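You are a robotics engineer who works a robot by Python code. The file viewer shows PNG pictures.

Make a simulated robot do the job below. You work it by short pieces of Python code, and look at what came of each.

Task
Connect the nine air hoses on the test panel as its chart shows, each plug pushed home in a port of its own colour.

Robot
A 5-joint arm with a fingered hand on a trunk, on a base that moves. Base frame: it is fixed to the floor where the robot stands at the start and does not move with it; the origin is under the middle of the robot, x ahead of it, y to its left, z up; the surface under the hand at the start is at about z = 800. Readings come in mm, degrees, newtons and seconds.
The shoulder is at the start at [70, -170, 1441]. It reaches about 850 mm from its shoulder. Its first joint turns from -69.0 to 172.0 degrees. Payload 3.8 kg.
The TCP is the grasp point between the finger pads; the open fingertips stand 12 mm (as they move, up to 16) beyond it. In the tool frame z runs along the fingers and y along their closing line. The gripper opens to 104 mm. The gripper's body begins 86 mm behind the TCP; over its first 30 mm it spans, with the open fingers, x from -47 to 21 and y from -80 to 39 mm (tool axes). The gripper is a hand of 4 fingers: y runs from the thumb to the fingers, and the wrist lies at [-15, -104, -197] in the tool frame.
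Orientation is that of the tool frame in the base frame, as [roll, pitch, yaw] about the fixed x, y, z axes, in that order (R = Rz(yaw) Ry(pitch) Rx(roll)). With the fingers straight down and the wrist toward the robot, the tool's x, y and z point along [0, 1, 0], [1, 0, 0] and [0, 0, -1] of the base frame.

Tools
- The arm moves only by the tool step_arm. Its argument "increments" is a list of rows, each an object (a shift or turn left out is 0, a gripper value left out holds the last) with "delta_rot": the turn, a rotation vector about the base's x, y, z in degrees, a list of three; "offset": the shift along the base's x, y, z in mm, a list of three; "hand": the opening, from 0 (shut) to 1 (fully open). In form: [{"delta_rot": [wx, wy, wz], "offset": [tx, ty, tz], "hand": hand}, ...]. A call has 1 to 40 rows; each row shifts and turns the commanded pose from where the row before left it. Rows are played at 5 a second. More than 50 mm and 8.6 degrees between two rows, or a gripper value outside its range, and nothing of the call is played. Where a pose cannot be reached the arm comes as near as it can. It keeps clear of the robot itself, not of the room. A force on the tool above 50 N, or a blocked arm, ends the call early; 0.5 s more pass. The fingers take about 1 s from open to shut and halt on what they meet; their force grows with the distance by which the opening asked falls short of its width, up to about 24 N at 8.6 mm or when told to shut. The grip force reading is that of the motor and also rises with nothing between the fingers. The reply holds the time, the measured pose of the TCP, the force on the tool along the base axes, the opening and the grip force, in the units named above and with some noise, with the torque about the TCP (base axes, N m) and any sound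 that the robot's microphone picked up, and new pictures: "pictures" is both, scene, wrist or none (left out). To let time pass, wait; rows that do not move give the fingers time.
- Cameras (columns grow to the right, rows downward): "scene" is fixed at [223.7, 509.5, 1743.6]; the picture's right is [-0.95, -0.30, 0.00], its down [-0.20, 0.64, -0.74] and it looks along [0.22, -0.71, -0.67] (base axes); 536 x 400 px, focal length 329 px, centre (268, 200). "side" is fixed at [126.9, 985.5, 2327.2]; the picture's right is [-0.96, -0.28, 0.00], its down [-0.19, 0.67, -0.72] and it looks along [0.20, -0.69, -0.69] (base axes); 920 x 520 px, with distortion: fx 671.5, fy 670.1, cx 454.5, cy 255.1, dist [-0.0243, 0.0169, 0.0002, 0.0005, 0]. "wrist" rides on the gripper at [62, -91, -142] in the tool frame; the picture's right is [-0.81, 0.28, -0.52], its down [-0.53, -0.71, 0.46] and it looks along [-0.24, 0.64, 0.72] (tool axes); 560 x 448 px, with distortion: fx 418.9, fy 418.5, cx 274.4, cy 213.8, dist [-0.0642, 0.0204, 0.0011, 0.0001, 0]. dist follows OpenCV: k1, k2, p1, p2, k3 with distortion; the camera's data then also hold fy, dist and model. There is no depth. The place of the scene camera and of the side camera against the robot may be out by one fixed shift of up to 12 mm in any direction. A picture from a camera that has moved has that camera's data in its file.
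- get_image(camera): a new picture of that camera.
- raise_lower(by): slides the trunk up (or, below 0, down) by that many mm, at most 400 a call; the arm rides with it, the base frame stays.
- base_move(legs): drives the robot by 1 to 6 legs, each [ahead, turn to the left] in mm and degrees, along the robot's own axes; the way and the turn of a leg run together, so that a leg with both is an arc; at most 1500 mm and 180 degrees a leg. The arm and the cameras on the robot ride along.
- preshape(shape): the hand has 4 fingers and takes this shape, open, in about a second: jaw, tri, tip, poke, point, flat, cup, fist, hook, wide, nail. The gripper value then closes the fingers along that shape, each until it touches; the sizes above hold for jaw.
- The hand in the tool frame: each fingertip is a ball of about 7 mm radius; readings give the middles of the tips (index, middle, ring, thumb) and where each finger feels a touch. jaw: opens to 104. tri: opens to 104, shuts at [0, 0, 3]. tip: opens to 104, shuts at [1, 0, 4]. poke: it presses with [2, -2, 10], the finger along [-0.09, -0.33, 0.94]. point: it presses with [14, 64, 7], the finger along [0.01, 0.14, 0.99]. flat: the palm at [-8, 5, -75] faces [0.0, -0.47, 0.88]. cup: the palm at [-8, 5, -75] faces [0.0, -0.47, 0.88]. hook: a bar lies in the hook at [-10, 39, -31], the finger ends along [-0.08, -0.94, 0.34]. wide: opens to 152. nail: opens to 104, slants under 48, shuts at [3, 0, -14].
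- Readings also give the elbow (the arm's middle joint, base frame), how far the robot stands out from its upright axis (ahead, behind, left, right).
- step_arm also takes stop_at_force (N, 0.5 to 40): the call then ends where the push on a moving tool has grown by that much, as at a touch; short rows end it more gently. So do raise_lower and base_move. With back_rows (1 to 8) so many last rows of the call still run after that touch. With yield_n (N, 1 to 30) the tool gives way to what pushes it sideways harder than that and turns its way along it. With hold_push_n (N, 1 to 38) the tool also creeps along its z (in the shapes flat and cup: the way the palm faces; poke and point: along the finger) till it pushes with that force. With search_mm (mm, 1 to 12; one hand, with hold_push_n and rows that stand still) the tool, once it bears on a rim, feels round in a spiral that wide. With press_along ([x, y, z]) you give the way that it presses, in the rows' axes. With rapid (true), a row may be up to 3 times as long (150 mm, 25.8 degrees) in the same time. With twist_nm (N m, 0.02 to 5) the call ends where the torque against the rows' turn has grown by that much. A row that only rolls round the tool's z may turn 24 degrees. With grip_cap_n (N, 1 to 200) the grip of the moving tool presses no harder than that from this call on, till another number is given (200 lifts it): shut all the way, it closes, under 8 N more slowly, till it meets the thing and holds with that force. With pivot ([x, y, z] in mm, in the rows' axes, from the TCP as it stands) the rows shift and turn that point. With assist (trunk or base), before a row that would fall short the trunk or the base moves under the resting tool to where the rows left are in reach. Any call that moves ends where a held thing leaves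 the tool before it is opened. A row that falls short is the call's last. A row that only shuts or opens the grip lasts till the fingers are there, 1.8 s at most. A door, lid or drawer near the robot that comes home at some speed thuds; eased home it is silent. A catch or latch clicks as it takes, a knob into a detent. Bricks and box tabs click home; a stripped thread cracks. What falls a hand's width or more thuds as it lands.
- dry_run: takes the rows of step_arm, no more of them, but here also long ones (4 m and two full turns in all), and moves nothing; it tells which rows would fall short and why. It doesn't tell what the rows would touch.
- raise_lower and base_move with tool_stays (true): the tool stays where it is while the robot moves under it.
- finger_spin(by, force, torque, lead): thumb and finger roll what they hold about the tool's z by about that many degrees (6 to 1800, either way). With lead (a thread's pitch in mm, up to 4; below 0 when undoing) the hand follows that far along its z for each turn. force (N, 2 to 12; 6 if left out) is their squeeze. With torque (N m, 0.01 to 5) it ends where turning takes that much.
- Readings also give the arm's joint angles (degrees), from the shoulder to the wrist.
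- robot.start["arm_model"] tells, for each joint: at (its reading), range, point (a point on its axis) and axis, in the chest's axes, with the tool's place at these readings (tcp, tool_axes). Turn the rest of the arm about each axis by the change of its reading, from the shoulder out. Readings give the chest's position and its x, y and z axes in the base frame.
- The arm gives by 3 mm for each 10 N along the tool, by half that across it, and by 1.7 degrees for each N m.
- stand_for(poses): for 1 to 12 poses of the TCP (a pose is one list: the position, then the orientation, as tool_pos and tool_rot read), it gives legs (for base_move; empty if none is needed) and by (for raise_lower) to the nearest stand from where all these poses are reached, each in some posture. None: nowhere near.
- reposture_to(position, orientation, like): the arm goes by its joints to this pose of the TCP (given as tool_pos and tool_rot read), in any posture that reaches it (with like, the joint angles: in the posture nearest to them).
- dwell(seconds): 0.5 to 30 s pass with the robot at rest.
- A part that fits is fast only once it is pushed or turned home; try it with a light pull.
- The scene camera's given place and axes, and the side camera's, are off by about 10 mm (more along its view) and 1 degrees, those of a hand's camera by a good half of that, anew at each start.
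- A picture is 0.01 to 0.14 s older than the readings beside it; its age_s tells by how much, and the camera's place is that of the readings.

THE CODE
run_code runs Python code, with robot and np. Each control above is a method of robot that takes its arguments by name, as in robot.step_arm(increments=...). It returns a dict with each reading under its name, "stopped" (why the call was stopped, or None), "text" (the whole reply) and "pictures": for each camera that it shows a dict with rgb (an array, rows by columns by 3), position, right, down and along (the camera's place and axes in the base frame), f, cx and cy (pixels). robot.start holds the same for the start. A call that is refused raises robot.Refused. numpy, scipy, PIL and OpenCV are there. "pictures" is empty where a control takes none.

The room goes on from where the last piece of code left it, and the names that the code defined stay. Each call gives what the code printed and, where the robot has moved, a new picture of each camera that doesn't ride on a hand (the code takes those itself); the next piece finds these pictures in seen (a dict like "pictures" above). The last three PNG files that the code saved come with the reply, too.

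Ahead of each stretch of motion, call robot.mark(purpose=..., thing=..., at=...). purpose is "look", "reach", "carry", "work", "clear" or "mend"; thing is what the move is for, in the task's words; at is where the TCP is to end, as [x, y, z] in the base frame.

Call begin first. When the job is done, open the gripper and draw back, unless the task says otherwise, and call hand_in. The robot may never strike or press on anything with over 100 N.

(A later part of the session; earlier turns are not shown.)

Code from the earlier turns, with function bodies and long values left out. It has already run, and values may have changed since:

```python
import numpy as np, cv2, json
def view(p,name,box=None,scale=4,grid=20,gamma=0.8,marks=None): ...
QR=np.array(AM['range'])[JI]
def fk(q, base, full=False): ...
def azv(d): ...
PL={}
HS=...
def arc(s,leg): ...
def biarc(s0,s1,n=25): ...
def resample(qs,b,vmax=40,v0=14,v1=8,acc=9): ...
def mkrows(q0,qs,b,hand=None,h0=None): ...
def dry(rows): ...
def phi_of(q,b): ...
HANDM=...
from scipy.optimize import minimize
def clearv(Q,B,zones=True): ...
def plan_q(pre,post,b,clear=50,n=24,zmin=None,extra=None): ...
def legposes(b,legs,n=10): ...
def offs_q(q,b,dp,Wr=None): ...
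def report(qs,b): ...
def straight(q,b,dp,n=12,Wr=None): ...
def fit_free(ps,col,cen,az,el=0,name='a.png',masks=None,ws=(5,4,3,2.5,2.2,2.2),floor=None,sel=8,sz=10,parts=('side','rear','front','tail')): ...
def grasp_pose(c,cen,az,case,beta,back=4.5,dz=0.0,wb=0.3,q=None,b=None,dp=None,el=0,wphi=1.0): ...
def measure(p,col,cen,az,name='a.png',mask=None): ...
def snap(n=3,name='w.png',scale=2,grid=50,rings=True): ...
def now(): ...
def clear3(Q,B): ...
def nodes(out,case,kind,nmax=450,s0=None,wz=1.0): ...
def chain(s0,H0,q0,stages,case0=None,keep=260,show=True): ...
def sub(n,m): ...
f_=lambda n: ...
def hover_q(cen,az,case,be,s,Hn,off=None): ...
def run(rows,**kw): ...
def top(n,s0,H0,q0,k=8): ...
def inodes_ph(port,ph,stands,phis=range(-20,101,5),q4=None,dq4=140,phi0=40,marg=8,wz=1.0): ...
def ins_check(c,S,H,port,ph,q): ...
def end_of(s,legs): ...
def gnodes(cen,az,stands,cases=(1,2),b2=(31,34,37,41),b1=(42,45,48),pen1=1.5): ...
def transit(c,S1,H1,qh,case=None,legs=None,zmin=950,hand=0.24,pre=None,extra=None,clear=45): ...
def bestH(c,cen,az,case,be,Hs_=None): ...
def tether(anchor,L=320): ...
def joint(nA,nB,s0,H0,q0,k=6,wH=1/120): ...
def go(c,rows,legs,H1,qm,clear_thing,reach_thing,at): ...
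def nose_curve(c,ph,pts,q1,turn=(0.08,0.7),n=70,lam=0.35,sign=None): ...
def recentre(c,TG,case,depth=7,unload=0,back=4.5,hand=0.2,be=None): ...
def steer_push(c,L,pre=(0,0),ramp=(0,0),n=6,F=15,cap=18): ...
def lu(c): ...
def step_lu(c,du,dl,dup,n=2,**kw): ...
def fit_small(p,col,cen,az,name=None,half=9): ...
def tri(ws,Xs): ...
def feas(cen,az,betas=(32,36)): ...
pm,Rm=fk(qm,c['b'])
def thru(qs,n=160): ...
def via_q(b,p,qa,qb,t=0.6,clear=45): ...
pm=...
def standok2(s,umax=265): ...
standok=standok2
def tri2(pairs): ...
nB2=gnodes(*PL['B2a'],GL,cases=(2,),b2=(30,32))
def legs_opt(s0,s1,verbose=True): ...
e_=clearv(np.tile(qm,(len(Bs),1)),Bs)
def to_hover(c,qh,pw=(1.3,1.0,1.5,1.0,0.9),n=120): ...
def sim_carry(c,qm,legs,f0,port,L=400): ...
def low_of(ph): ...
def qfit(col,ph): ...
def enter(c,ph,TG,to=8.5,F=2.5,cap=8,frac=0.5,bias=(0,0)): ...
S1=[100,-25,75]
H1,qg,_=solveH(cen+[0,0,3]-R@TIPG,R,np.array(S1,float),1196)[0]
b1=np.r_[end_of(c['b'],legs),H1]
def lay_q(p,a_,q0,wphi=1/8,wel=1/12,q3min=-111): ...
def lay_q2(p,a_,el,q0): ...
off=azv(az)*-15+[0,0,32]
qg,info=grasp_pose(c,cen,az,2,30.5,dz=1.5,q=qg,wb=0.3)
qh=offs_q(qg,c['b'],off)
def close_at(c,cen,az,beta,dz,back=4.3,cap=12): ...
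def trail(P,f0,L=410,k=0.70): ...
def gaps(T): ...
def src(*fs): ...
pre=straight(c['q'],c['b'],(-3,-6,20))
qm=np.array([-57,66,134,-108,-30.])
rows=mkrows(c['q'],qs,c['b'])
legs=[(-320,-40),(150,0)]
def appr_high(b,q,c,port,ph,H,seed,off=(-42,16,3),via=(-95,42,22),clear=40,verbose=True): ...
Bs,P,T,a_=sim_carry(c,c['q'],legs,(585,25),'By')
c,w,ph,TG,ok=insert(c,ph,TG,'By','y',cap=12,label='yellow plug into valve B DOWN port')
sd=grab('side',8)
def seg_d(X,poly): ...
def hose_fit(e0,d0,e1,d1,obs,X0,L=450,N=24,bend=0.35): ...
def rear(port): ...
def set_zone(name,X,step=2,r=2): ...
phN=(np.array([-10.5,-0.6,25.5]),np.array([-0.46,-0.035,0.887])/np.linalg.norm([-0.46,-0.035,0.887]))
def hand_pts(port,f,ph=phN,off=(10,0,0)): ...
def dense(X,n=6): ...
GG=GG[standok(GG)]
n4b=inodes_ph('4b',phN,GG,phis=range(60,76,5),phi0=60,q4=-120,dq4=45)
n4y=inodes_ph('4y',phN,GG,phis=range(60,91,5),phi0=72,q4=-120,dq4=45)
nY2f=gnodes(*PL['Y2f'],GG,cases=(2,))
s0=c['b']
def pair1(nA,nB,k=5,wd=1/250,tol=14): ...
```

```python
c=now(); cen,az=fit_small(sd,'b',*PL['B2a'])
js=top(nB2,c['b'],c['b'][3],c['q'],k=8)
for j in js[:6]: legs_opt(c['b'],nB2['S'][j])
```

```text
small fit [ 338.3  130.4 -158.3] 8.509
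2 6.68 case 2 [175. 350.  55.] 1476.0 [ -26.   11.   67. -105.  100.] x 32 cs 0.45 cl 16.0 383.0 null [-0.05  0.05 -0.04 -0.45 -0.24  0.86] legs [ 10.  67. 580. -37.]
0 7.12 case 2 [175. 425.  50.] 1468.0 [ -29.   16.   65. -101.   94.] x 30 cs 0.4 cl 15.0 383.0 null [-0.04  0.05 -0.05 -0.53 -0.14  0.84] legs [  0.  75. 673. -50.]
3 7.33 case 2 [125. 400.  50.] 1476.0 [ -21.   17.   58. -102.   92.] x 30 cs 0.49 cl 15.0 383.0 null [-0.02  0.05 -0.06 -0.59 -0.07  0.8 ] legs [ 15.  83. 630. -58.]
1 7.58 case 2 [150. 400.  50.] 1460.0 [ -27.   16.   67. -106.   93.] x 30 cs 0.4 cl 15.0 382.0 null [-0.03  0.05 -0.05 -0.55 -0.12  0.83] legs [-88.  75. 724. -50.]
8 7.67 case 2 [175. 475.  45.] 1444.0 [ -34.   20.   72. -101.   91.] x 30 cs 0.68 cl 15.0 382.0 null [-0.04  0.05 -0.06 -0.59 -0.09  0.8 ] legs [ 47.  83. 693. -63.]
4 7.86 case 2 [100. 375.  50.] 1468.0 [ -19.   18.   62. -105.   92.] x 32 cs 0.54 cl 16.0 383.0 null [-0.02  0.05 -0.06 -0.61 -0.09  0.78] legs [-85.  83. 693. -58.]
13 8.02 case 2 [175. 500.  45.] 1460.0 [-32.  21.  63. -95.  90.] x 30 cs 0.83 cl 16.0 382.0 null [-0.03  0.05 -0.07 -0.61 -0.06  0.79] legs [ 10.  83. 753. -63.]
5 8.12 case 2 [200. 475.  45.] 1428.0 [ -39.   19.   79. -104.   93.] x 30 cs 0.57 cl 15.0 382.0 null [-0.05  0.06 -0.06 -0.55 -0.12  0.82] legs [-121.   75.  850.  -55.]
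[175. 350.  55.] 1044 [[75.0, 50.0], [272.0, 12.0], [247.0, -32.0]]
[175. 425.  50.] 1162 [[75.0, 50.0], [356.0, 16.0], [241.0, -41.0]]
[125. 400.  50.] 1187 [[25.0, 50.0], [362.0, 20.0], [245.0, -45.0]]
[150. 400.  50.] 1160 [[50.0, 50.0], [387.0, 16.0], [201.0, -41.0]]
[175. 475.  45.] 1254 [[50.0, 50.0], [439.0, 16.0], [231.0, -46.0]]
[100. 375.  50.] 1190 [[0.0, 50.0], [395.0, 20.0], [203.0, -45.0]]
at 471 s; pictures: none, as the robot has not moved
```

```python
def release_pre(c,d1=(-16,14,3),d2=(-20,12,8)):
    p1=straight(c['q'],c['b'],d1); return np.r_[p1,straight(p1[-1],c['b'],d2)[1:]]
S1=[175,350,55]; legs,_=legs_opt(c['b'],S1); off=azv(az)*-10+[0,0,32]; H1,qg,qh=hover_q(cen,az,2,30.5,S1,1476,off=off); print(H1,qg.round(),qh.round())
pre=release_pre(c)
rows,legs,qm=transit(c,S1,H1,qh,case=2,legs=legs,pre=pre,zmin=960)
print(dry(rows)); Bs=legposes(np.r_[c['b'][:3],H1],legs); e_=clearv(np.tile(qm,(len(Bs),1)),Bs); print(e_[0].round(), e_[2][::4].round().tolist())
b1=np.r_[S1,H1]; w_={'r':None}; pm,Rm=fk(qm,b1); camp=pm+Rm@np.array([62,-91,-142.]); al=Rm@np.array([-0.24,0.64,0.72]); d_=cen-camp; print('plug off camera axis',np.degrees(np.arccos(d_@al/np.linalg.norm(d_)/np.linalg.norm(al))),np.linalg.norm(d_))
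```

```text
[175. 350.  55.] 1044 [[75.0, 50.0], [272.0, 12.0], [247.0, -32.0]]
Traceback (most recent call last):
  File "code325", line 3, in <module>
    S1=[175,350,55]; legs,_=legs_opt(c['b'],S1); off=azv(az)*-10+[0,0,32]; H1,qg,qh=hover_q(cen,az,2,30.5,S1,1476,off=off); print(H1,qg.round(),qh.round())
                                                                                    ~~~~~~~^^^^^^^^^^^^^^^^^^^^^^^^^^^^^^^
  File "code118", line 7, in hover_q
    R=toolR(azv(az),be,case); p=np.array(cen)-4.5*azv(az)+[0,0,1.5]-R@TIPG; H,qg,_=solveH(p,R,np.array(s,float),Hn)[0]; b1=np.r_[s[:3],H]
                                                                                   ~~~~~~~~~~~~~~~~~~~~~~~~~~~~~~~~^^^
IndexError: list index out of range
at 471 s; pictures: none, as the robot has not moved
```

```python
GL=np.array([[u,v,p] for u in range(80,221,20) for v in range(280,521,20) for p in np.arange(45,66,2.5)],float); GL=GL[standok(GL)]
nB2=gnodes(cen,az,GL,cases=(2,),b2=(30.5,)); nB2=sub(nB2,(nB2['H']<=1468)); js=top(nB2,c['b'],c['b'][3],c['q'],k=8)
```

```text
2 6.9 case 2 [180. 400.  50.] 1452.0 [ -31.   15.   73. -107.   96.] x 30.5 cs 0.43 cl 15.0 380.0 null [-0.04  0.05 -0.05 -0.5  -0.17  0.85] legs [ 56.  75. 597. -50.]
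6 7.13 case 2 [200. 440.  48.] 1444.0 [ -36.   16.   75. -104.   95.] x 30.5 cs 0.45 cl 15.0 381.0 null [-0.05  0.06 -0.05 -0.52 -0.16  0.84] legs [ 31.  75. 669. -52.]
1 7.19 case 2 [120. 380.  50.] 1468.0 [ -21.   17.   62. -105.   92.] x 30.5 cs 0.42 cl 16.0 379.0 null [-0.02  0.05 -0.06 -0.59 -0.09  0.8 ] legs [  9.  83. 614. -58.]
0 7.47 case 2 [160. 400.  50.] 1468.0 [ -27.   15.   66. -103.   95.] x 30.5 cs 0.41 cl 15.0 380.0 null [-0.03  0.05 -0.05 -0.54 -0.13  0.83] legs [-40.  75. 682. -50.]
9 7.47 case 2 [140. 420.  48.] 1460.0 [ -26.   18.   66. -104.   92.] x 30.5 cs 0.54 cl 16.0 380.0 null [-0.03  0.05 -0.06 -0.6  -0.08  0.8 ] legs [  0.  83. 670. -61.]
4 7.6 case 2 [200. 460.  48.] 1460.0 [-34.  17.  68. -98.  95.] x 30.5 cs 0.44 cl 15.0 380.0 null [-0.04  0.05 -0.05 -0.53 -0.14  0.83] legs [ -0.  75. 718. -52.]
3 7.75 case 2 [180. 440.  48.] 1460.0 [ -31.   17.   68. -101.   94.] x 30.5 cs 0.43 cl 15.0 381.0 null [-0.04  0.05 -0.06 -0.55 -0.13  0.83] legs [-75.  75. 763. -52.]
7 7.92 case 2 [200. 460.  45.] 1428.0 [ -38.   18.   80. -105.   94.] x 30.5 cs 0.52 cl 15.0 380.0 null [-0.05  0.06 -0.06 -0.55 -0.13  0.83] legs [-94.  75. 809. -55.]
at 471 s; pictures: none, as the robot has not moved
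```

```python
S1=[180,400,50]; legs,_=legs_opt(c['b'],S1); off=azv(az)*-10+[0,0,32]; H1,qg,qh=hover_q(cen,az,2,30.5,S1,1452,off=off); print(H1,qg.round(),qh.round())
rows,legs,qm=transit(c,S1,H1,qh,case=2,legs=legs,pre=pre,zmin=960) if (pre:=release_pre(c)) is not None else 0
print(dry(rows)); Bs=legposes(np.r_[c['b'][:3],H1],legs); e_=clearv(np.tile(qm,(len(Bs),1)),Bs); print(e_[0].round(), e_[2][::4].round().tolist(),standok(Bs[:,:3]).all())
def seen_from(q,b,X):
    pm,Rm=fk(q,b); d_=Rm.T@(np.array(X)-pm)-np.array([62,-91,-142.]); x=d_@[-0.81,0.28,-0.52]; y=d_@[-0.53,-0.71,0.46]; z=d_@[-0.24,0.64,0.72]; return np.round([274+419*x/z,214+419*y/z,z])
print(seen_from(qm,np.r_[S1,H1],cen))
```

```text
[180. 400.  50.] 1131 [[50.0, 50.0], [350.0, 12.0], [244.0, -37.0]]
1454.0 [ -30.   14.   71. -105.   96.] [ -34.   16.   81. -112.   96.]
mid [ -57.   40.  136. -107.   -3.] clear 94.0 124.0 hand [ 174. -563.  960.] [468. -34. 960.] [484. 147. 960.]
rows 21 env [-21 -15  -6  12  40  50  45  49  60  62  66  71  78  86  94 103 111 122 131 138 141] self 124.0
  path [[746, -435, 874], [709, -410, 886], [603, -424, 880], [495, -455, 882], [387, -490, 898], [283, -529, 923], [196, -558, 951]] [ 174. -563.  960.]
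legs [[50.0, 50.0], [350.0, 12.0], [244.0, -37.0]]
rows 21 env [148 144 138 131 124 119 114 110 106 101  87  74  62  52  42  34  29  25  23  22  21] self 99.0
  path [[482, 146, 1023], [468, 141, 999], [447, 138, 961], [426, 137, 920], [403, 134, 882], [379, 132, 855], [359, 135, 844]] [355. 136. 843.]
every row is in reach
[203. 202. 201. 201. 201. 201. 201. 201. 201. 201. 201. 201. 196. 201. 201. 201. 201. 201. 187. 165. 165. 164. 161. 159. 157. 155. 154. 152. 151.
 151.] [[174.0, -563.0, 1026.0], [315.0, -460.0, 1026.0], [406.0, -311.0, 1026.0], [442.0, -176.0, 1026.0], [474.0, 14.0, 1026.0], [487.0, 157.0, 1026.0], [487.0, 152.0, 1026.0], [485.0, 148.0, 1026.0]] True
[ 23. -19. 269.]
at 471 s; pictures: scene, side
```

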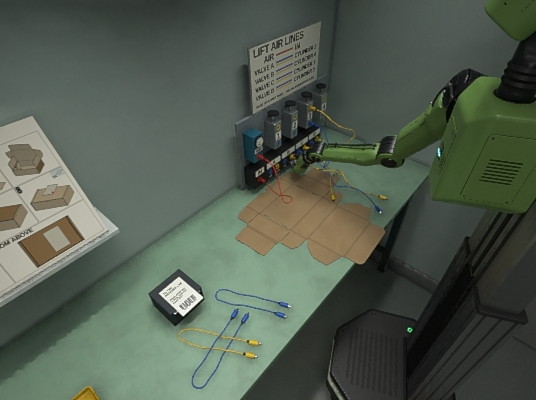

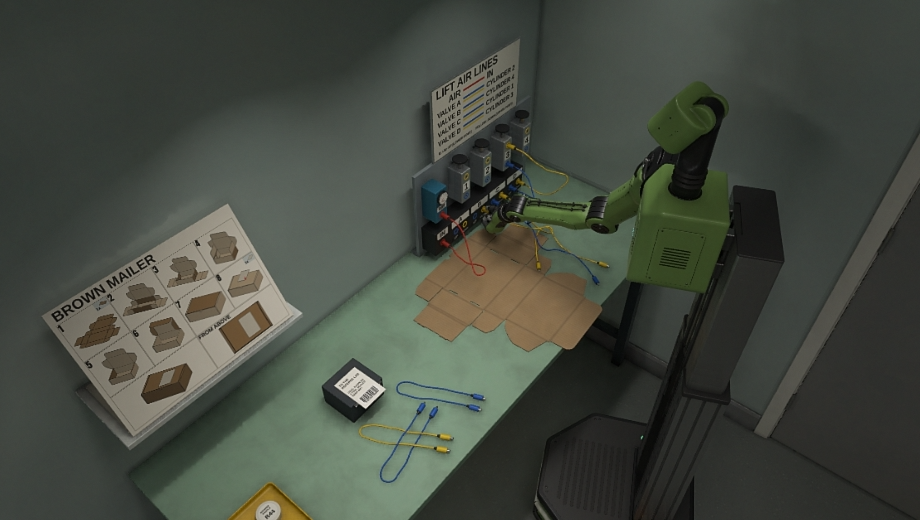

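```python
def see_cost(X,dH,px=(190,130)):
    def f(p,R):
        d_=R[-1].T@(np.array(X)-p[-1]-[0,0,dH])-np.array([62,-91,-142.]); x=d_@[-0.81,0.28,-0.52]; y=d_@[-0.53,-0.71,0.46]; z=max(d_@[-0.24,0.64,0.72],40)
        return max(abs(274+419*x/z-px[0])-110,0)**2/1500+max(abs(214+419*y/z-px[1])-70,0)**2/1500
    return f
def release_pre(c,d1=(-16,14,3),d2=(-20,12,8),d3=(-30,10,18)):
    p1=straight(c['q'],c['b'],d1); p2=np.r_[p1,straight(p1[-1],c['b'],d2)[1:]]; return p2 if d3 is None else np.r_[p2,straight(p2[-1],c['b'],d3)[1:]]
pre=release_pre(c); rows,legs,qm=transit(c,S1,H1,qh,case=2,legs=legs,pre=pre,zmin=940,extra=see_cost(cen,H1-c['b'][3])); print(dry(rows),seen_from(qm,np.r_[S1,H1],cen))
```

```text
mid [-48.  15. 102.  51. -66.] clear 60.0 94.0 hand [ 353. -295.  981.] [342. 262. 981.] [532. 465. 981.]
rows 22 env [-21 -14  -6  12  36  49  45  48  58  61  60  67  81  81  74  69  66  63  65  69  73  75] self 94.0
  path [[746, -435, 874], [709, -410, 887], [637, -376, 911], [587, -345, 908], [525, -321, 918], [452, -303, 940], [383, -294, 968], [353, -295, 981]] [ 353. -295.  981.]
legs [[50.0, 50.0], [350.0, 12.0], [244.0, -37.0]]
rows 38 env [ 96 103 114 127 121 112  97  83  71  60  53  50  50  53  57  62  68  65  62  60  58  56  55  53  52  50  49  47  45  42  40  37  34  30  27  25  23
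  21] self 96.0
  path [[530, 463, 1043], [505, 440, 986], [470, 394, 931], [436, 330, 897], [409, 261, 881], [389, 203, 872], [373, 161, 860], [357, 138, 845]] [355. 136. 843.]
every row is in reach [ 302.  231. -274.]
at 471 s; pictures: scene, side
```

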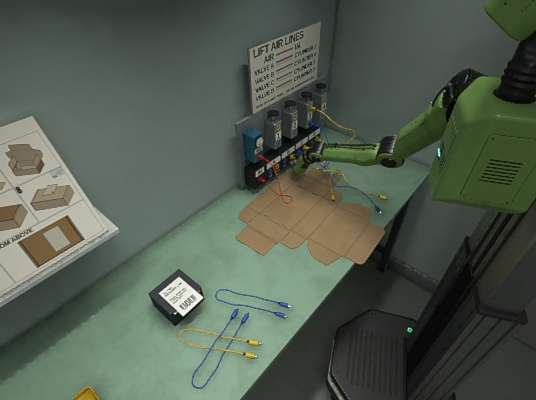

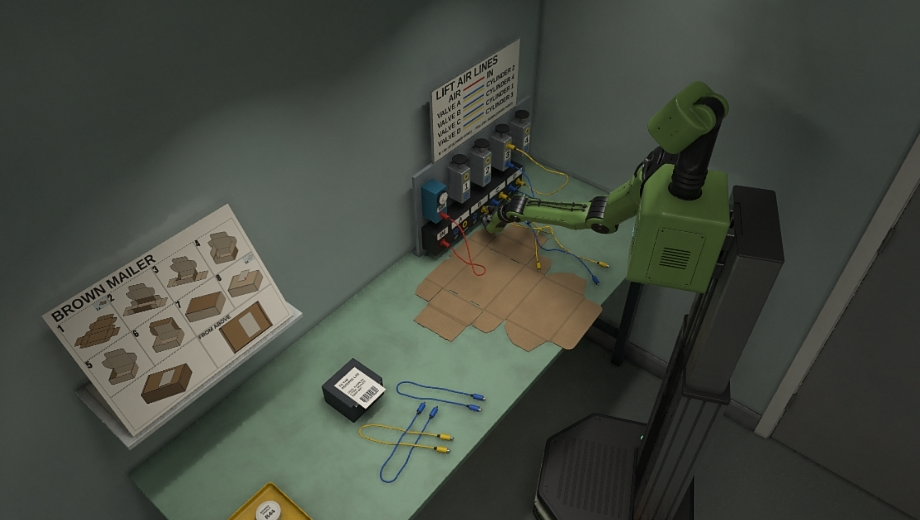

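```python
def see_cost(X,dH,px=(190,130)):
    def f(p,R):
        d_=R[-1].T@(np.array(X)-p[-1]-[0,0,dH])-np.array([62,-91,-142.]); x=d_@[-0.81,0.28,-0.52]; y=d_@[-0.53,-0.71,0.46]; z0=d_@[-0.24,0.64,0.72]; z=max(z0,120)
        return max(abs(274+419*x/z-px[0])-110,0)**2/1500+max(abs(214+419*y/z-px[1])-70,0)**2/1500+max(120-z0,0)/10
    return f
rows,legs,qm=transit(c,S1,H1,qh,case=2,legs=legs,pre=pre,zmin=930,extra=see_cost(cen,H1-c['b'][3])); print(dry(rows),seen_from(qm,np.r_[S1,H1],cen))
```

```text
mid [-58.  27.  78. 107. -44.] clear 60.0 161.0 hand [ 202. -417. 1026.] [ 362.   69. 1026.] [ 448.  291. 1026.]
rows 27 env [-21 -14  -5  13  38  54  57  64  60  58  57  59  62  67  64  57  51  48  45  46  56  73  94 117 135 148 154] self 157.0
  path [[746, -435, 874], [708, -410, 888], [637, -389, 906], [591, -381, 899], [532, -373, 902], [457, -372, 919], [376, -380, 948], [295, -392, 982], [222, -411, 1016]] [ 202. -417. 1026.]
legs [[50.0, 50.0], [350.0, 12.0], [244.0, -37.0]]
rows 39 env [125 122 120 118 119 121 105  90  76  65  57  52  50  50  53  56  56  53  51  50  50  50  51  51  52  52  52  51  50  48  46  43  40  36  32  28  26
  22  21] self 99.0
  path [[449, 295, 1085], [456, 340, 999], [455, 361, 924], [439, 345, 883], [417, 296, 874], [397, 234, 874], [382, 178, 867], [362, 142, 849]] [355. 136. 843.]
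every row is in reach [ 437.  338. -153.]
at 471 s; pictures: scene, side
```

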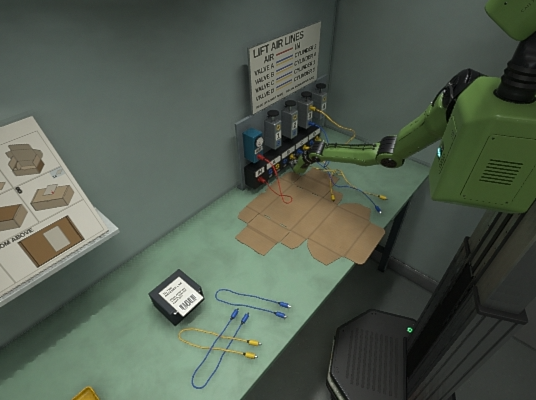

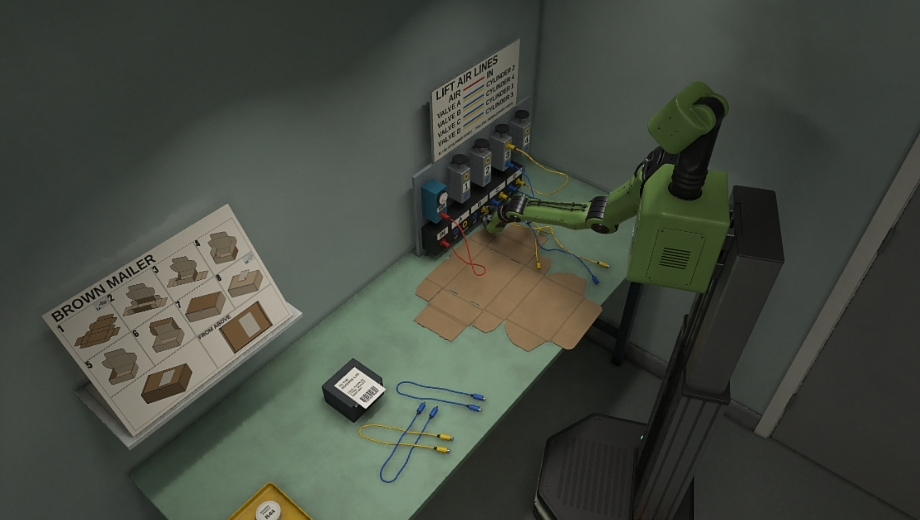

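```python
def transit2(c,legs,H1,qh,seed,pre,X=None,zmin=945,hand=0.24,clear=45,cl2=60):
    b0=c['b']; Hd=max(H1,b0[3]); Bs=legposes(np.r_[b0[:3],Hd],legs); b1=np.r_[Bs[-1,:3],H1]; q0=pre[-1]; p0=fk(q0,b0)[0]; p1=fk(qh,b1)[0]; sc_=see_cost(X,H1-Hd) if X is not None else None
    assert standok(Bs[:,:3]).all()
    Ball=np.r_[[b0],Bs,[b1]]
    def cost(q):
        env,slf,p,R=clearv(np.tile(q,(len(Ball),1)),Ball); L=np.linalg.norm(p[0]-p0)+np.linalg.norm(np.diff(p,axis=0),axis=1).sum()+np.linalg.norm(p[-1]-p1)
        cst=L/300+(np.linalg.norm(q-q0)+np.linalg.norm(q-qh))/60+(np.maximum(cl2-env,0)**2).sum()/50+max(40-slf[0],0)**2/20+max(zmin-p[:,2].min(),0)**2/30+((q-seed)**2).sum()/4000
        cst+=(np.maximum(QR[:,0]+8-q,0)**2).sum()+(np.maximum(q-QR[:,1]+8,0)**2).sum()+max(25-q[2],0)**2/5+max(q[1]-78,0)**2/20
        return cst+(sc_(p[:-1],R[:-1]) if sc_ else 0)
    seed=np.array(seed,float); qm=minimize(cost,seed,method='L-BFGS-B',bounds=[(s-40,s+40) for s in seed],options=dict(maxiter=80,eps=1e-3)).x
    env,slf,p,R=clearv(np.tile(qm,(len(Ball),1)),Ball); print('mid',qm.round(),'clear',env.min().round(),slf.min().round(),'hand',p[0].round(),p[len(p)//2].round(),p[-1].round(),'seen',seen_from(qm,b1,X) if X is not None else '')
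    path=np.r_[pre,plan_q([pre[-1],2*pre[-1]-pre[-12 if len(pre)>11 else 0]],[qm],b0,clear=clear)]; qs=resample(path,b0,vmax=44,v0=7); report(qs,b0)
    rows=([{'hand':hand}] if hand is not None else [])+mkrows(c['q'],qs,b0); print(dry(rows)); return rows,qm
rows,qm=transit2(c,legs,H1,qh,[-55,38,130,-107,30],pre,X=cen,zmin=930)
```

```text
mid [ -56.   30.  136. -107.   20.] clear 132.0 103.0 hand [ 129. -507.  930.] [396. -41. 996.] [420. 179. 996.] seen [ 79. 182. 314.]
rows 24 env [-21 -14  -6  12  38  58  57  50  60  68  66  65  66  67  70  73  77  82  93 105 117 124 130 132] self 103.0
  path [[746, -435, 874], [709, -410, 887], [618, -415, 898], [521, -438, 887], [422, -458, 886], [320, -475, 894], [219, -492, 908], [146, -504, 925]] [ 129. -507.  930.]
every row is in reach
at 471 s; pictures: scene, side
```

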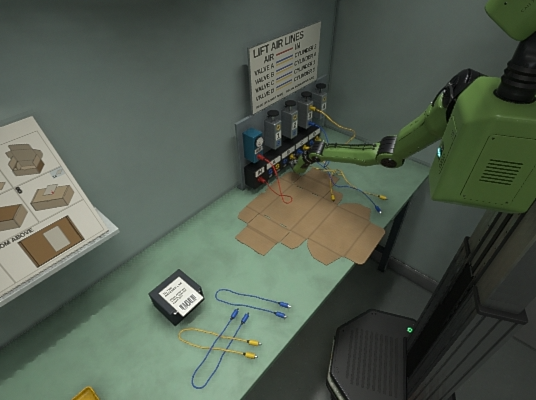

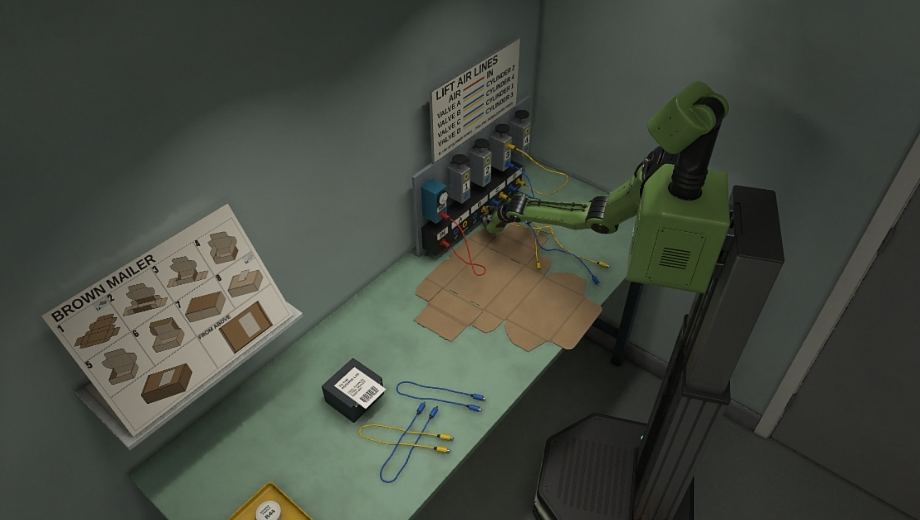

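```python
c,w=go(c,rows,legs,H1,qm,'yellow plug in valve B DOWN','blue hose plug for valve B UP',cen)
w0=w; view(w,'w.png',None,1.5,grid=50); cen,az=measure(w,'b',cen,az,mask=HANDM); print(cen,az); print(bestH(c,cen,az,2,30.5))
for a_ in (az-2,az,az+2):
    qg,info=grasp_pose(c,cen,a_,2,30.5,dz=-1,q=qg); print(round(a_,1),info,qg.round(),[float(x[0].round()) for x in clear3(qg,c['b'])])
```

```text
t 478.1 stopped: None | p [ 127.3 -507.9  929.3] q [ -56.3   29.7  136.2 -106.6   20.9] b [   5.7 -204.5   25.  1388.2] | F [-0.1 -0.2  0.1] w 25.7 g 0.0 | fk err [ 0.3 -1.4 -1.6] [ 0.1  0.1 -0. ]
    {"joints allow a turn about the tool's z of": [0.0, 0.0]}
t 479.4 stopped: None | p [ 126.7 -506.8  996.3] q [ -56.4   29.8  136.4 -106.7   20.9] b [   6.7 -204.9   25.  1452.9] | F [-0.8 -0.6 -0.4] w 25.7 g 0.0 | fk err [-1.2  0.2 -0.3] [-0.  0. -0.]
t 486.1 stopped: None | p [418.2 174.8 995.6] q [ -56.3   29.7  136.3 -106.8   20.8] b [ 183.5  399.8   49.3 1453.5] | F [1.1 0.2 1. ] w 25.7 g 0.0 | fk err [-0.   0.2 -1.3] [0.1 0.  0.1]
rings ['IN', 'AIR', 'Ab', 'Ay', 'Bb'] [-0.54 -0.62 -0.05  0.08 -0.03 -0.09] max res 0.4
bench fit [ 337.   130.  -158.4   -0.1] n 97 rms 0.48 {'front': 0.11, 'tside': 0.3, 'junc': -0.79, 'tend': 0.13, 'tbase': 0.54, 'side': 0.0, 'rear': -0.1}
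[337.036 129.988 807.   ] -158.40924717720986
(np.float64(0.4), np.float64(1435.5), {'e': 0.0, 'beta': 30.5, 'phi': 0.0, 'yaw': -0.1}, array([ -33.,   15.,   77., -109.,   96.]))
-160.4 {'e': 0.0, 'beta': 30.3, 'phi': 0.4, 'yaw': -0.9} [ -30.   14.   70. -106.   96.] [10.0, 380.0, 79.0, 94.0]
-158.4 {'e': 0.0, 'beta': 30.7, 'phi': -0.3, 'yaw': 0.7} [ -30.   14.   71. -105.   96.] [10.0, 380.0, 82.0, 93.0]
-156.4 {'e': 0.0, 'beta': 31.2, 'phi': -0.9, 'yaw': 2.3} [ -31.   14.   72. -105.   96.] [10.0, 381.0, 85.0, 93.0]
at 486 s; pictures: scene, side, w.png, a.png
```

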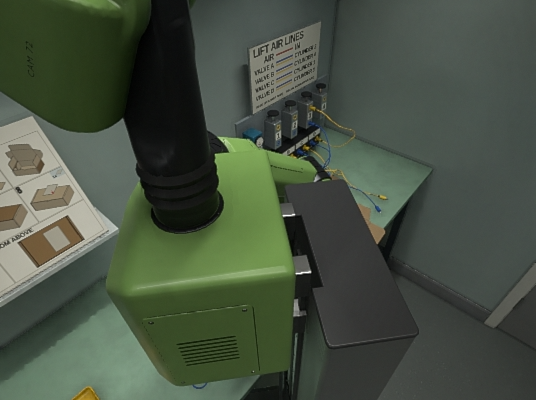

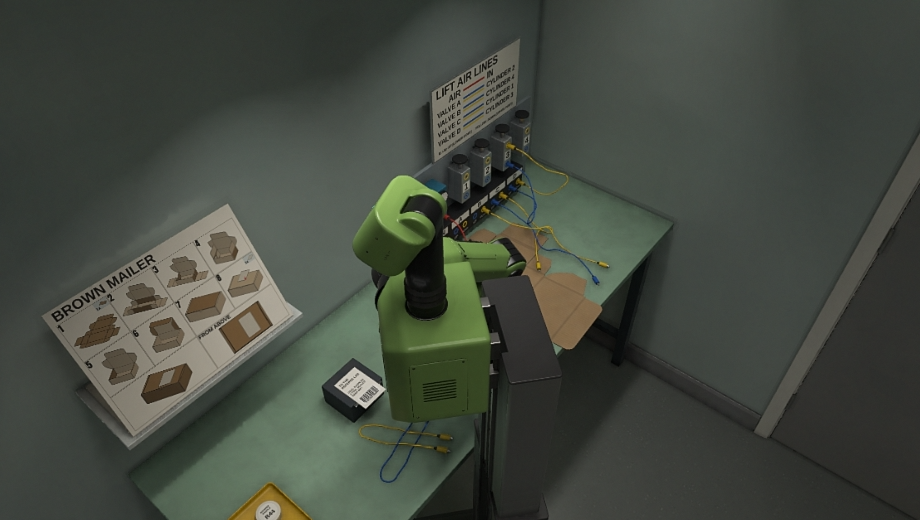

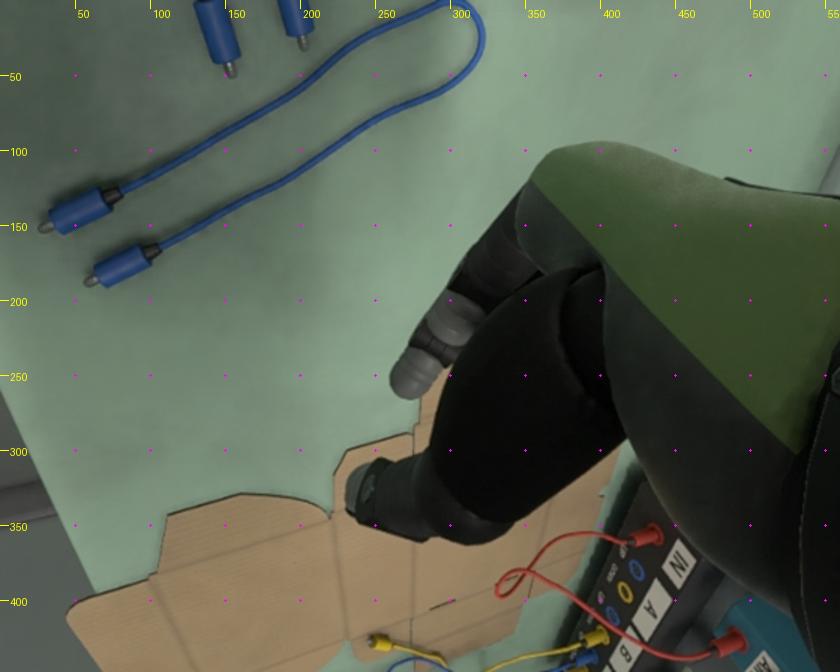

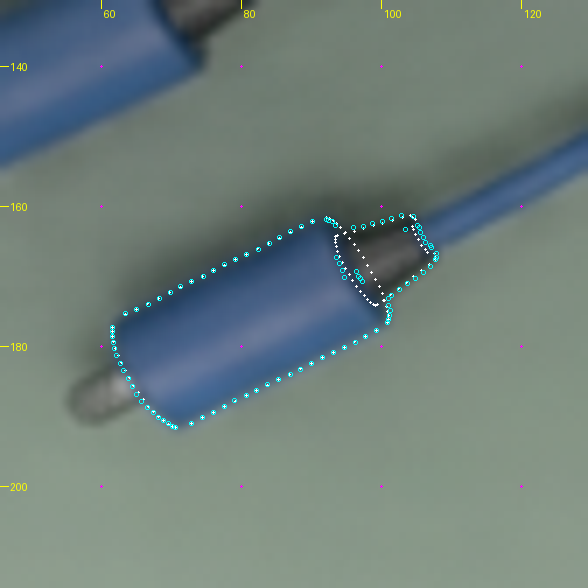

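```python
def near_plugs(q,b,names):
    p,R=fk(q,b); h=np.array(HS,float); C=p+h[:,:3]@R.T; out={}
    for n in names:
        cn,a=PL[n]; X=np.array([cn+azv(a)*t for t in(-16,-10,-5,0,5,10,16)]); out[n]=round(float((np.linalg.norm(C[:,None]-X[None],axis=-1)-h[:,3:4]-6.5).min()),1)
    return out
qg,info=grasp_pose(c,cen,az+0.3,2,30.5,dz=-1.5,q=qg,wb=0.3); print(near_plugs(qg,c['b'],['B2b','B3a','B3b']))
qg,info=grasp_pose(c,cen,az,2,30.5,dz=1.5,q=qg,wb=0.3); qh=offs_q(qg,c['b'],azv(az)*-8+[0,0,32]); qh[3]=max(qh[3],-113); print(info,qh.round(),fk(qh,c['b'])[0].round())
qs=resample(to_hover(c,qh),c['b'],vmax=44); report(qs,c['b']); print([min(near_plugs(q,c['b'],['B2a','B2b','B3a','B3b']).values()) for q in qs])
assert clearv(qs,c['b'])[0].min()>10 and min(min(near_plugs(q,c['b'],['B2a','B2b','B3a','B3b']).values()) for q in qs)>10
r=run(mkrows(c['q'],qs,c['b'],0.21)); w=snap(name=None); c=now()
cc,aa,ee=fit_free([w0,w],'b',cen,az,masks=[HANDM,HANDM],ws=(4,3,2.5,2.2,2.2),floor=800.,sel=2); view(w,'w.png',None,1.5,grid=50)
```

```text
{'B2b': 10.6, 'B3a': 21.9, 'B3b': 22.4}
{'e': 0.0, 'beta': 30.7, 'phi': -0.2, 'yaw': 0.6} [ -34.   16.   82. -113.   96.] [352. 136. 844.]
rows 17 env [138 135 132 126 120 114 111 109  95  81  68  55  43  31  25  22  22] self 98.0
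  path [[417, 176, 996], [411, 179, 987], [406, 181, 967], [401, 177, 942], [394, 170, 915], [385, 160, 888], [371, 148, 864], [358, 139, 849], [352, 136, 844]] [352. 136. 844.]
[167.9, 165.2, 160.5, 153.2, 144.5, 135.3, 126.0, 116.6, 108.1, 101.0, 92.5, 78.4, 64.8, 54.6, 47.7, 43.6, 41.8]
t 490.2 stopped: None | p [351.5 136.4 842.3] q [ -34.    15.5   81.7 -112.6   96. ] b [ 184.1  399.2   49.3 1453. ] | F [-0.9  0.3 -0.1] w 22.4 g 0.1 | fk err [-0.8  0.9 -0.6] [-0.1  0.  -0.1]
    {"joints allow a turn about the tool's z of": [0.0, -10.0]}
free fit [ 337.3  129.8  806.8 -159.6    0.8   -0.1] n [100, 93] rms 0.56
at 490 s; pictures: scene, side, a.png, w.png
```

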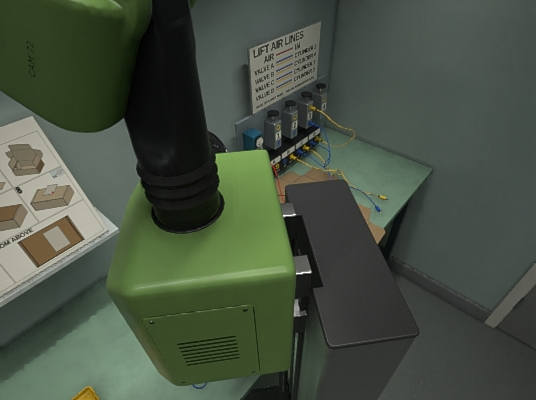

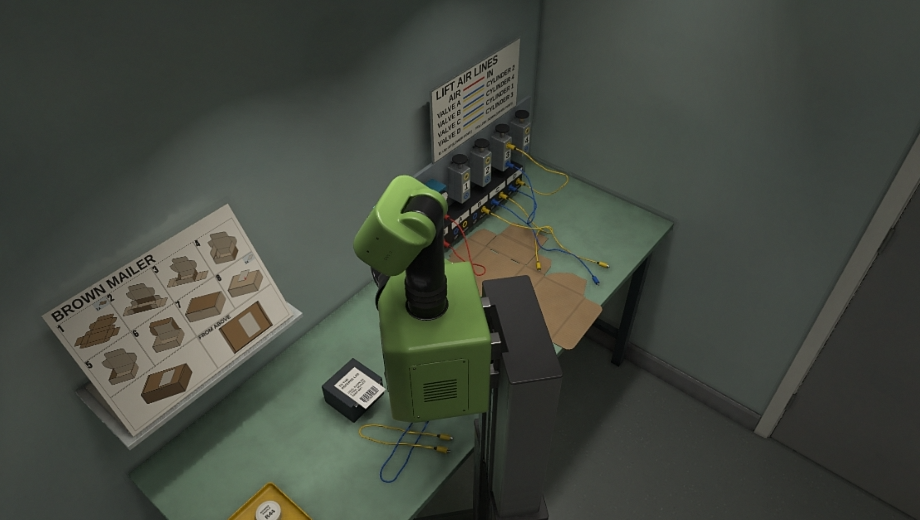

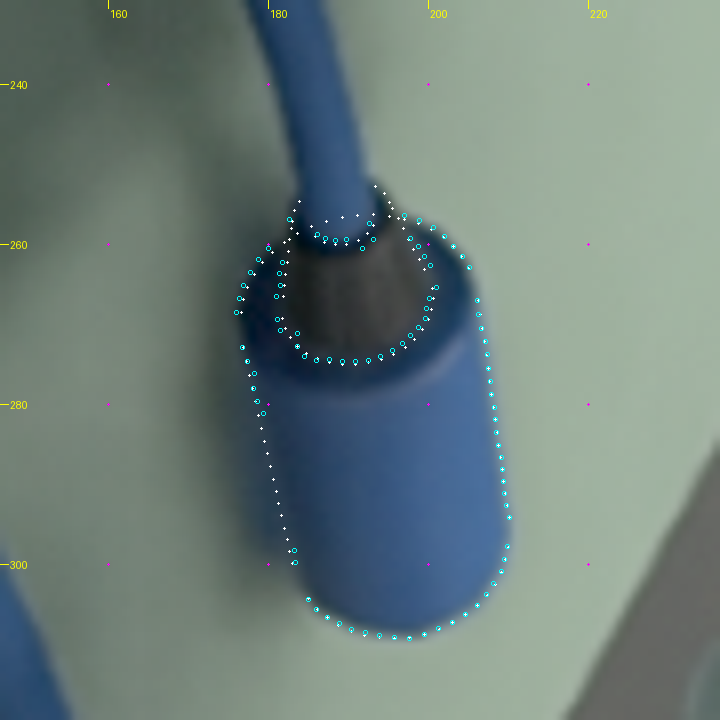

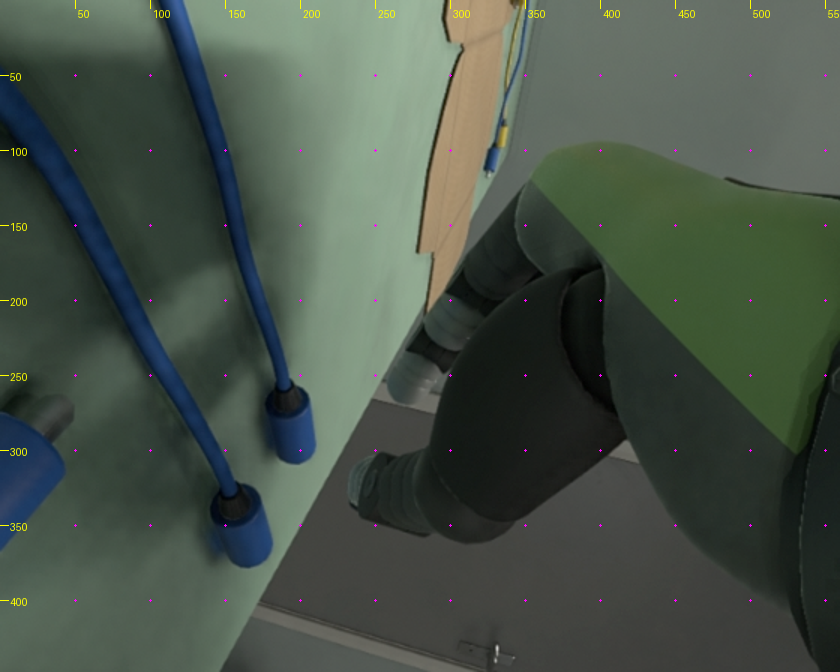

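```python
for S_ in ([5,-160,25],[5,-205,25],[5,-240,25],[5,-240,30],[5,-270,30]):
    print(S_); 
    for H in(1390,1420): ins_check(c,S_,H,'Bb',phN,[16,30,50,-30,-120])
qm=np.array([-57,66,134,-108,-30.]); b=c['b']
def gaps2(T): return {k:int(np.linalg.norm(T-np.array(v),axis=1).min()) for k,v in dict(red=(612,-235),Y1=(500,-389),B1=(316,-421),Y2=(342,-525),B3=(415,245)).items()}
res=[]
for d1 in range(-700,-299,50):
  for t1 in range(0,46,5):
    m=arc(b[:3],(d1,t1))
    for S_ in([5,-205,25],[5,-240,25]):
        cb,lg=biarc(m,np.array([S_],float),25)
        if not np.isfinite(cb[0]): continue
        legs_=[(d1,t1),tuple(lg[0][:2]),tuple(lg[0][2:])]; Bs,P,T,a_=sim_carry(c,qm,legs_,(326,166),'Bb')
        if not standok(Bs[:,:3]).all(): continue
        res.append((sum(np.hypot(l[0],6*l[1]) for l in legs_),legs_,T[-1],a_,gaps2(T),T[:,0].min(),P[:,0].max()))
res.sort(key=lambda r:r[0])
for r_ in res[:14]: print(round(r_[0]),np.round(r_[1]).tolist(),r_[2].round(),round(r_[3]),r_[4],r_[5].round(),r_[6].round())
```

```text
[5, -160, 25]
1390 [  10.   27.   66.  -40. -116.] [  17.   26.   56.  -36. -119.] [  22.   25.   48.  -33. -122.] e 0.01 0.0 phi 69.5 70.4 dir [ 0. -0.] [ 0. -0.] [-0.  0.] clear [25.0, 35.0, 115.0, 170.0]
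1420 [  12.   25.   57.  -33. -116.] [  20.   24.   45.  -28. -120.] [  26.   24.   35.  -24. -123.] e 0.01 0.0 phi 68.0 69.0 dir [ 0. -0.] [ 0.1 -0. ] [-0.  0.] clear [25.0, 35.0, 114.0, 172.0]
[5, -205, 25]
1390 [  11.   23.   67.  -41. -115.] [  18.   23.   58.  -38. -118.] [  23.   22.   51.  -35. -120.] e 0.01 0.0 phi 65.0 66.0 dir [ 0. -0.] [ 0.1 -0.1] [-0.  0.] clear [25.0, 36.0, 123.0, 159.0]
1420 [  13.   22.   59.  -34. -115.] [  21.   21.   48.  -30. -118.] [  26.   21.   39.  -27. -121.] e 0.01 0.0 phi 63.7 64.8 dir [ 0. -0.] [ 0.1 -0.1] [-0.  0.] clear [25.0, 37.0, 124.0, 161.0]
[5, -240, 25]
1390 [  13.   20.   68.  -42. -114.] [  19.   20.   59.  -39. -117.] [  24.   20.   52.  -36. -118.] e 0.02 0.0 phi 61.4 62.5 dir [ 0. -0.] [ 0.1 -0.1] [-0.  0.] clear [25.0, 37.0, 130.0, 150.0]
1420 [  14.   19.   60.  -35. -114.] [  22.   19.   49.  -31. -117.] [  27.   19.   40.  -28. -119.] e 0.02 0.0 phi 60.2 61.4 dir [ 0. -0.] [ 0.1 -0.1] [-0.  0.] clear [25.0, 37.0, 132.0, 153.0]
[5, -240, 30]
1390 [   8.   25.   71.  -43. -107.] [  15.   25.   62.  -40. -111.] [  19.   25.   55.  -38. -113.] e 0.02 0.0 phi 62.8 64.4 dir [ 0. -0.] [ 0.1 -0.1] [-0.  0.] clear [25.0, 37.0, 127.0, 162.0]
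1420 [  10.   24.   63.  -36. -108.] [  17.   23.   53.  -33. -111.] [  22.   23.   45.  -30. -113.] e 0.02 0.0 phi 61.3 62.9 dir [ 0. -0.] [ 0.1 -0.1] [-0.  0.] clear [25.0, 37.0, 130.0, 161.0]
[5, -270, 30]
1390 [  10.   23.   71.  -43. -107.] [  16.   23.   62.  -41. -110.] [  20.   22.   56.  -38. -112.] e 0.02 0.0 phi 59.7 61.3 dir [ 0. -0.] [ 0.1 -0.1] [-0.  0.] clear [25.0, 37.0, 133.0, 155.0]
1420 [  11.   22.   63.  -36. -107.] [  18.   21.   53.  -33. -110.] [  23.   21.   46.  -30. -112.] e 0.02 0.0 phi 58.2 60.0 dir [ 0. -0.] [ 0.1 -0.1] [-0.  0.] clear [25.0, 36.0, 137.0, 155.0]
992 [[-300.0, 40.0], [-300.0, -16.0], [-46.0, -48.0]] [ 440. -465.] 56 {'red': 77, 'Y1': 14, 'B1': 131, 'Y2': 114, 'B3': 84} 326.0 652.0
999 [[-350.0, 40.0], [-285.0, -20.0], [-7.0, -44.0]] [ 434. -463.] 57 {'red': 89, 'Y1': 23, 'B1': 125, 'Y2': 111, 'B3': 84} 326.0 652.0
1000 [[-350.0, 45.0], [-257.0, -28.0], [-43.0, -41.0]] [ 441. -465.] 55 {'red': 73, 'Y1': 12, 'B1': 132, 'Y2': 115, 'B3': 84} 326.0 652.0
1007 [[-300.0, 35.0], [-330.0, -8.0], [-11.0, -51.0]] [ 433. -464.] 57 {'red': 92, 'Y1': 23, 'B1': 124, 'Y2': 109, 'B3': 84} 326.0 652.0
1007 [[-400.0, 45.0], [-218.0, -28.0], [-30.0, -41.0]] [ 438. -465.] 56 {'red': 79, 'Y1': 16, 'B1': 129, 'Y2': 112, 'B3': 84} 326.0 652.0
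1011 [[-400.0, 40.0], [-236.0, -16.0], [-7.0, -48.0]] [ 433. -462.] 57 {'red': 93, 'Y1': 24, 'B1': 124, 'Y2': 110, 'B3': 84} 326.0 652.0
1019 [[-450.0, 45.0], [-191.0, -32.0], [-5.0, -37.0]] [ 435. -462.] 57 {'red': 88, 'Y1': 22, 'B1': 126, 'Y2': 112, 'B3': 84} 326.0 652.0
1025 [[-350.0, 35.0], [-284.0, -4.0], [-8.0, -55.0]] [ 433. -461.] 58 {'red': 95, 'Y1': 25, 'B1': 124, 'Y2': 111, 'B3': 84} 326.0 652.0
1030 [[-450.0, 40.0], [-193.0, -12.0], [-0.0, -52.0]] [ 433. -460.] 58 {'red': 97, 'Y1': 27, 'B1': 123, 'Y2': 111, 'B3': 84} 326.0 652.0
1032 [[-300.0, 40.0], [-343.0, -16.0], [-36.0, -48.0]] [ 437. -502.] 56 {'red': 73, 'Y1': 1, 'B1': 145, 'Y2': 98, 'B3': 84} 326.0 652.0
1035 [[-350.0, 45.0], [-282.0, -24.0], [-53.0, -45.0]] [ 441. -501.] 55 {'red': 64, 'Y1': 4, 'B1': 148, 'Y2': 102, 'B3': 84} 326.0 652.0
1036 [[-500.0, 45.0], [-142.0, -28.0], [-4.0, -41.0]] [ 434. -461.] 58 {'red': 93, 'Y1': 24, 'B1': 124, 'Y2': 112, 'B3': 84} 326.0 652.0
1040 [[-350.0, 40.0], [-311.0, -16.0], [-16.0, -48.0]] [ 435. -499.] 57 {'red': 81, 'Y1': 7, 'B1': 142, 'Y2': 97, 'B3': 84} 326.0 652.0
1042 [[-400.0, 45.0], [-262.0, -28.0], [-19.0, -41.0]] [ 437. -499.] 56 {'red': 75, 'Y1': 4, 'B1': 144, 'Y2': 98, 'B3': 84} 326.0 652.0
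at 490 s; pictures: none, as the robot has not moved
```

```python
def opt_carry(c,qm,f0,goal,Sg,avoid,x0,H=None,wS=(15,40,3),verbose=True):
    def parts(x): return [(x[2*i],x[2*i+1]) for i in range(len(x)//2)]
    def cost(x):
        legs_=parts(x); Bs,P,T,a_=sim_carry(c,qm,legs_,f0,None); cst=sum(np.hypot(l[0],6*l[1]) for l in legs_)/200+(((Bs[-1,:3]-Sg)/wS)**2).sum()+((T[-1]-goal)**2).sum()/15**2
        for X,r_ in avoid: cst+=max(r_-np.linalg.norm(T-X,axis=1).min(),0)**2/60
        return cst+3*(~standok(Bs[:,:3])).sum()+max(285-T[:,0].min(),0)**2/50
    sc_=np.tile([100,15.],len(x0)//2); f=minimize(lambda y:cost(y*sc_),np.array(x0,float)/sc_,method='Nelder-Mead',options=dict(maxiter=900,xatol=0.01,fatol=0.01,initial_simplex=np.array(x0,float)/sc_+np.r_[np.zeros((1,len(x0))),0.5*np.eye(len(x0))]))
    legs_=[(round(a),round(t,1)) for a,t in parts(f.x*sc_)]; Bs,P,T,a_=sim_carry(c,qm,legs_,f0,None)
    if verbose: print(round(f.fun,2),legs_,'end',Bs[-1].round(),'free',T[-1].round(),round(a_),'gaps',[int(np.linalg.norm(T-X,axis=1).min()) for X,_ in avoid],'hand max u',P[:,0].max().round(),'min',P[:,0].min().round(),P[:,1].min().round(),'clear',clearv(np.tile(qm,(len(Bs),1)),Bs)[0].min().round(),standok(Bs[:,:3]).all())
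    return legs_,f.fun
avoid=[((612,-235),70),((500,-389),45),((316,-421),45),((342,-525),42)]
for x0 in([-450,35,-330,-55,120,0],[-300,25,-480,-50,120,0],[-600,30,-200,-50,130,-5]): opt_carry(c,qm,(326,166),(368,-585),(10,-250,27),avoid,x0)
```

```text
6.96 [(-741, np.float64(45.0)), (-14, np.float64(-72.6)), (66, np.float64(5.4))] end [  11. -270.   27. 1453.] free [ 363. -581.] 54 gaps [134, 43, 120, 49] hand max u 652.0 min 250.0 -735.0 clear 62.0 True
9.35 [(-389, np.float64(40.7)), (-498, np.float64(-52.6)), (207, np.float64(-10.1))] end [  13. -278.   27. 1453.] free [ 355. -573.] 55 gaps [101, 38, 114, 37] hand max u 652.0 min 245.0 -729.0 clear 28.0 True
6.98 [(-742, np.float64(45.0)), (-11, np.float64(-73.0)), (64, np.float64(5.7))] end [  11. -270.   27. 1453.] free [ 363. -581.] 54 gaps [134, 44, 120, 48] hand max u 652.0 min 249.0 -736.0 clear 62.0 True
at 490 s; pictures: none, as the robot has not moved
```

```python
l2,_=opt_carry(c,qm,(326,166),(368,-585),(-20,-270,27),avoid,[-741,45,0,-70],wS=(25,40,3))
S_=end_of(b,l2)
for H in(1330,1350,1370,1390): ins_check(c,S_,H,'Bb',phN,[16,30,50,-30,-120])
for qm_ in ([-57,70,134,-108,-30],[-62,66,134,-108,-30],[-64,60,130,-108,-30]):
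    qm_=np.array(qm_,float); print(qm_,fk(qm_,b)[0].round(),phi_of(qm_,b),clearv(qm_,b)[1]); opt_carry(c,qm_,(326,166),(368,-585),(0,-250,27),avoid,[-741,45,0,-70],wS=(25,40,3))
```

```text
9.92 [(-778, np.float64(45.4)), (11, np.float64(-70.8))] end [ -45. -312.   24. 1453.] free [ 377. -575.] 57 gaps [140, 44, 123, 55] hand max u 652.0 min 271.0 -738.0 clear 53.0 True
1330 [  25.   14.   65.  -49. -117.] [  32.   14.   54.  -45. -119.] [  37.   14.   46.  -41. -120.] e 0.02 0.0 phi 56.3 56.9 dir [ 0. -0.] [ 0.2 -0.1] [ 0. -0.] clear [25.0, 35.0, 138.0, 166.0]
1350 [  26.   14.   61.  -45. -117.] [  33.   14.   48.  -40. -119.] [  38.   14.   39.  -35. -120.] e 0.02 0.0 phi 55.7 56.4 dir [ 0. -0.] [ 0.2 -0.1] [ 0. -0.] clear [25.0, 35.0, 141.0, 170.0]
1370 [  26.   14.   56.  -40. -117.] [  35.   14.   42.  -35. -119.] [  42.   14.   29.  -28. -120.] e 0.02 0.0 phi 55.2 55.8 dir [ 0. -0.] [ 0.2 -0.1] [ 0. -0.] clear [25.0, 34.0, 144.0, 179.0]
1390 [  28.   13.   49.  -35. -117.] [  37.   13.   32.  -28. -119.] [  51.   13.    5.  -13. -122.] e 0.02 3.9 phi 54.7 55.0 dir [ 0. -0.] [ 0.2 -0.1] [ 0.1 -0. ] clear [29.0, 37.0, 145.0, 207.0]
[ -57.   70.  134. -108.  -30.] [ 673.  160. 1120.] 88.9 [177.679]
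14.6 [(-776, np.float64(43.1)), (29, np.float64(-70.0))] end [ -50. -294.   22. 1453.] free [ 378. -574.] 57 gaps [135, 42, 125, 56] hand max u 673.0 min 277.0 -728.0 clear 67.0 True
[ -62.   66.  134. -108.  -30.] [ 632.  127. 1103.] 88.3 [169.9]
10.34 [(-790, np.float64(47.0)), (46, np.float64(-72.7))] end [ -22. -297.   24. 1453.] free [ 375. -574.] 56 gaps [141, 44, 123, 54] hand max u 632.0 min 264.0 -737.0 clear 64.0 True
[ -64.   60.  130. -108.  -30.] [ 596.   86. 1086.] 84.9 [178.755]
8.45 [(-778, np.float64(49.3)), (35, np.float64(-73.5))] end [ -10. -297.   25. 1453.] free [ 367. -580.] 53 gaps [140, 43, 123, 51] hand max u 596.0 min 238.0 -751.0 clear 70.0 True
at 490 s; pictures: none, as the robot has not moved
```

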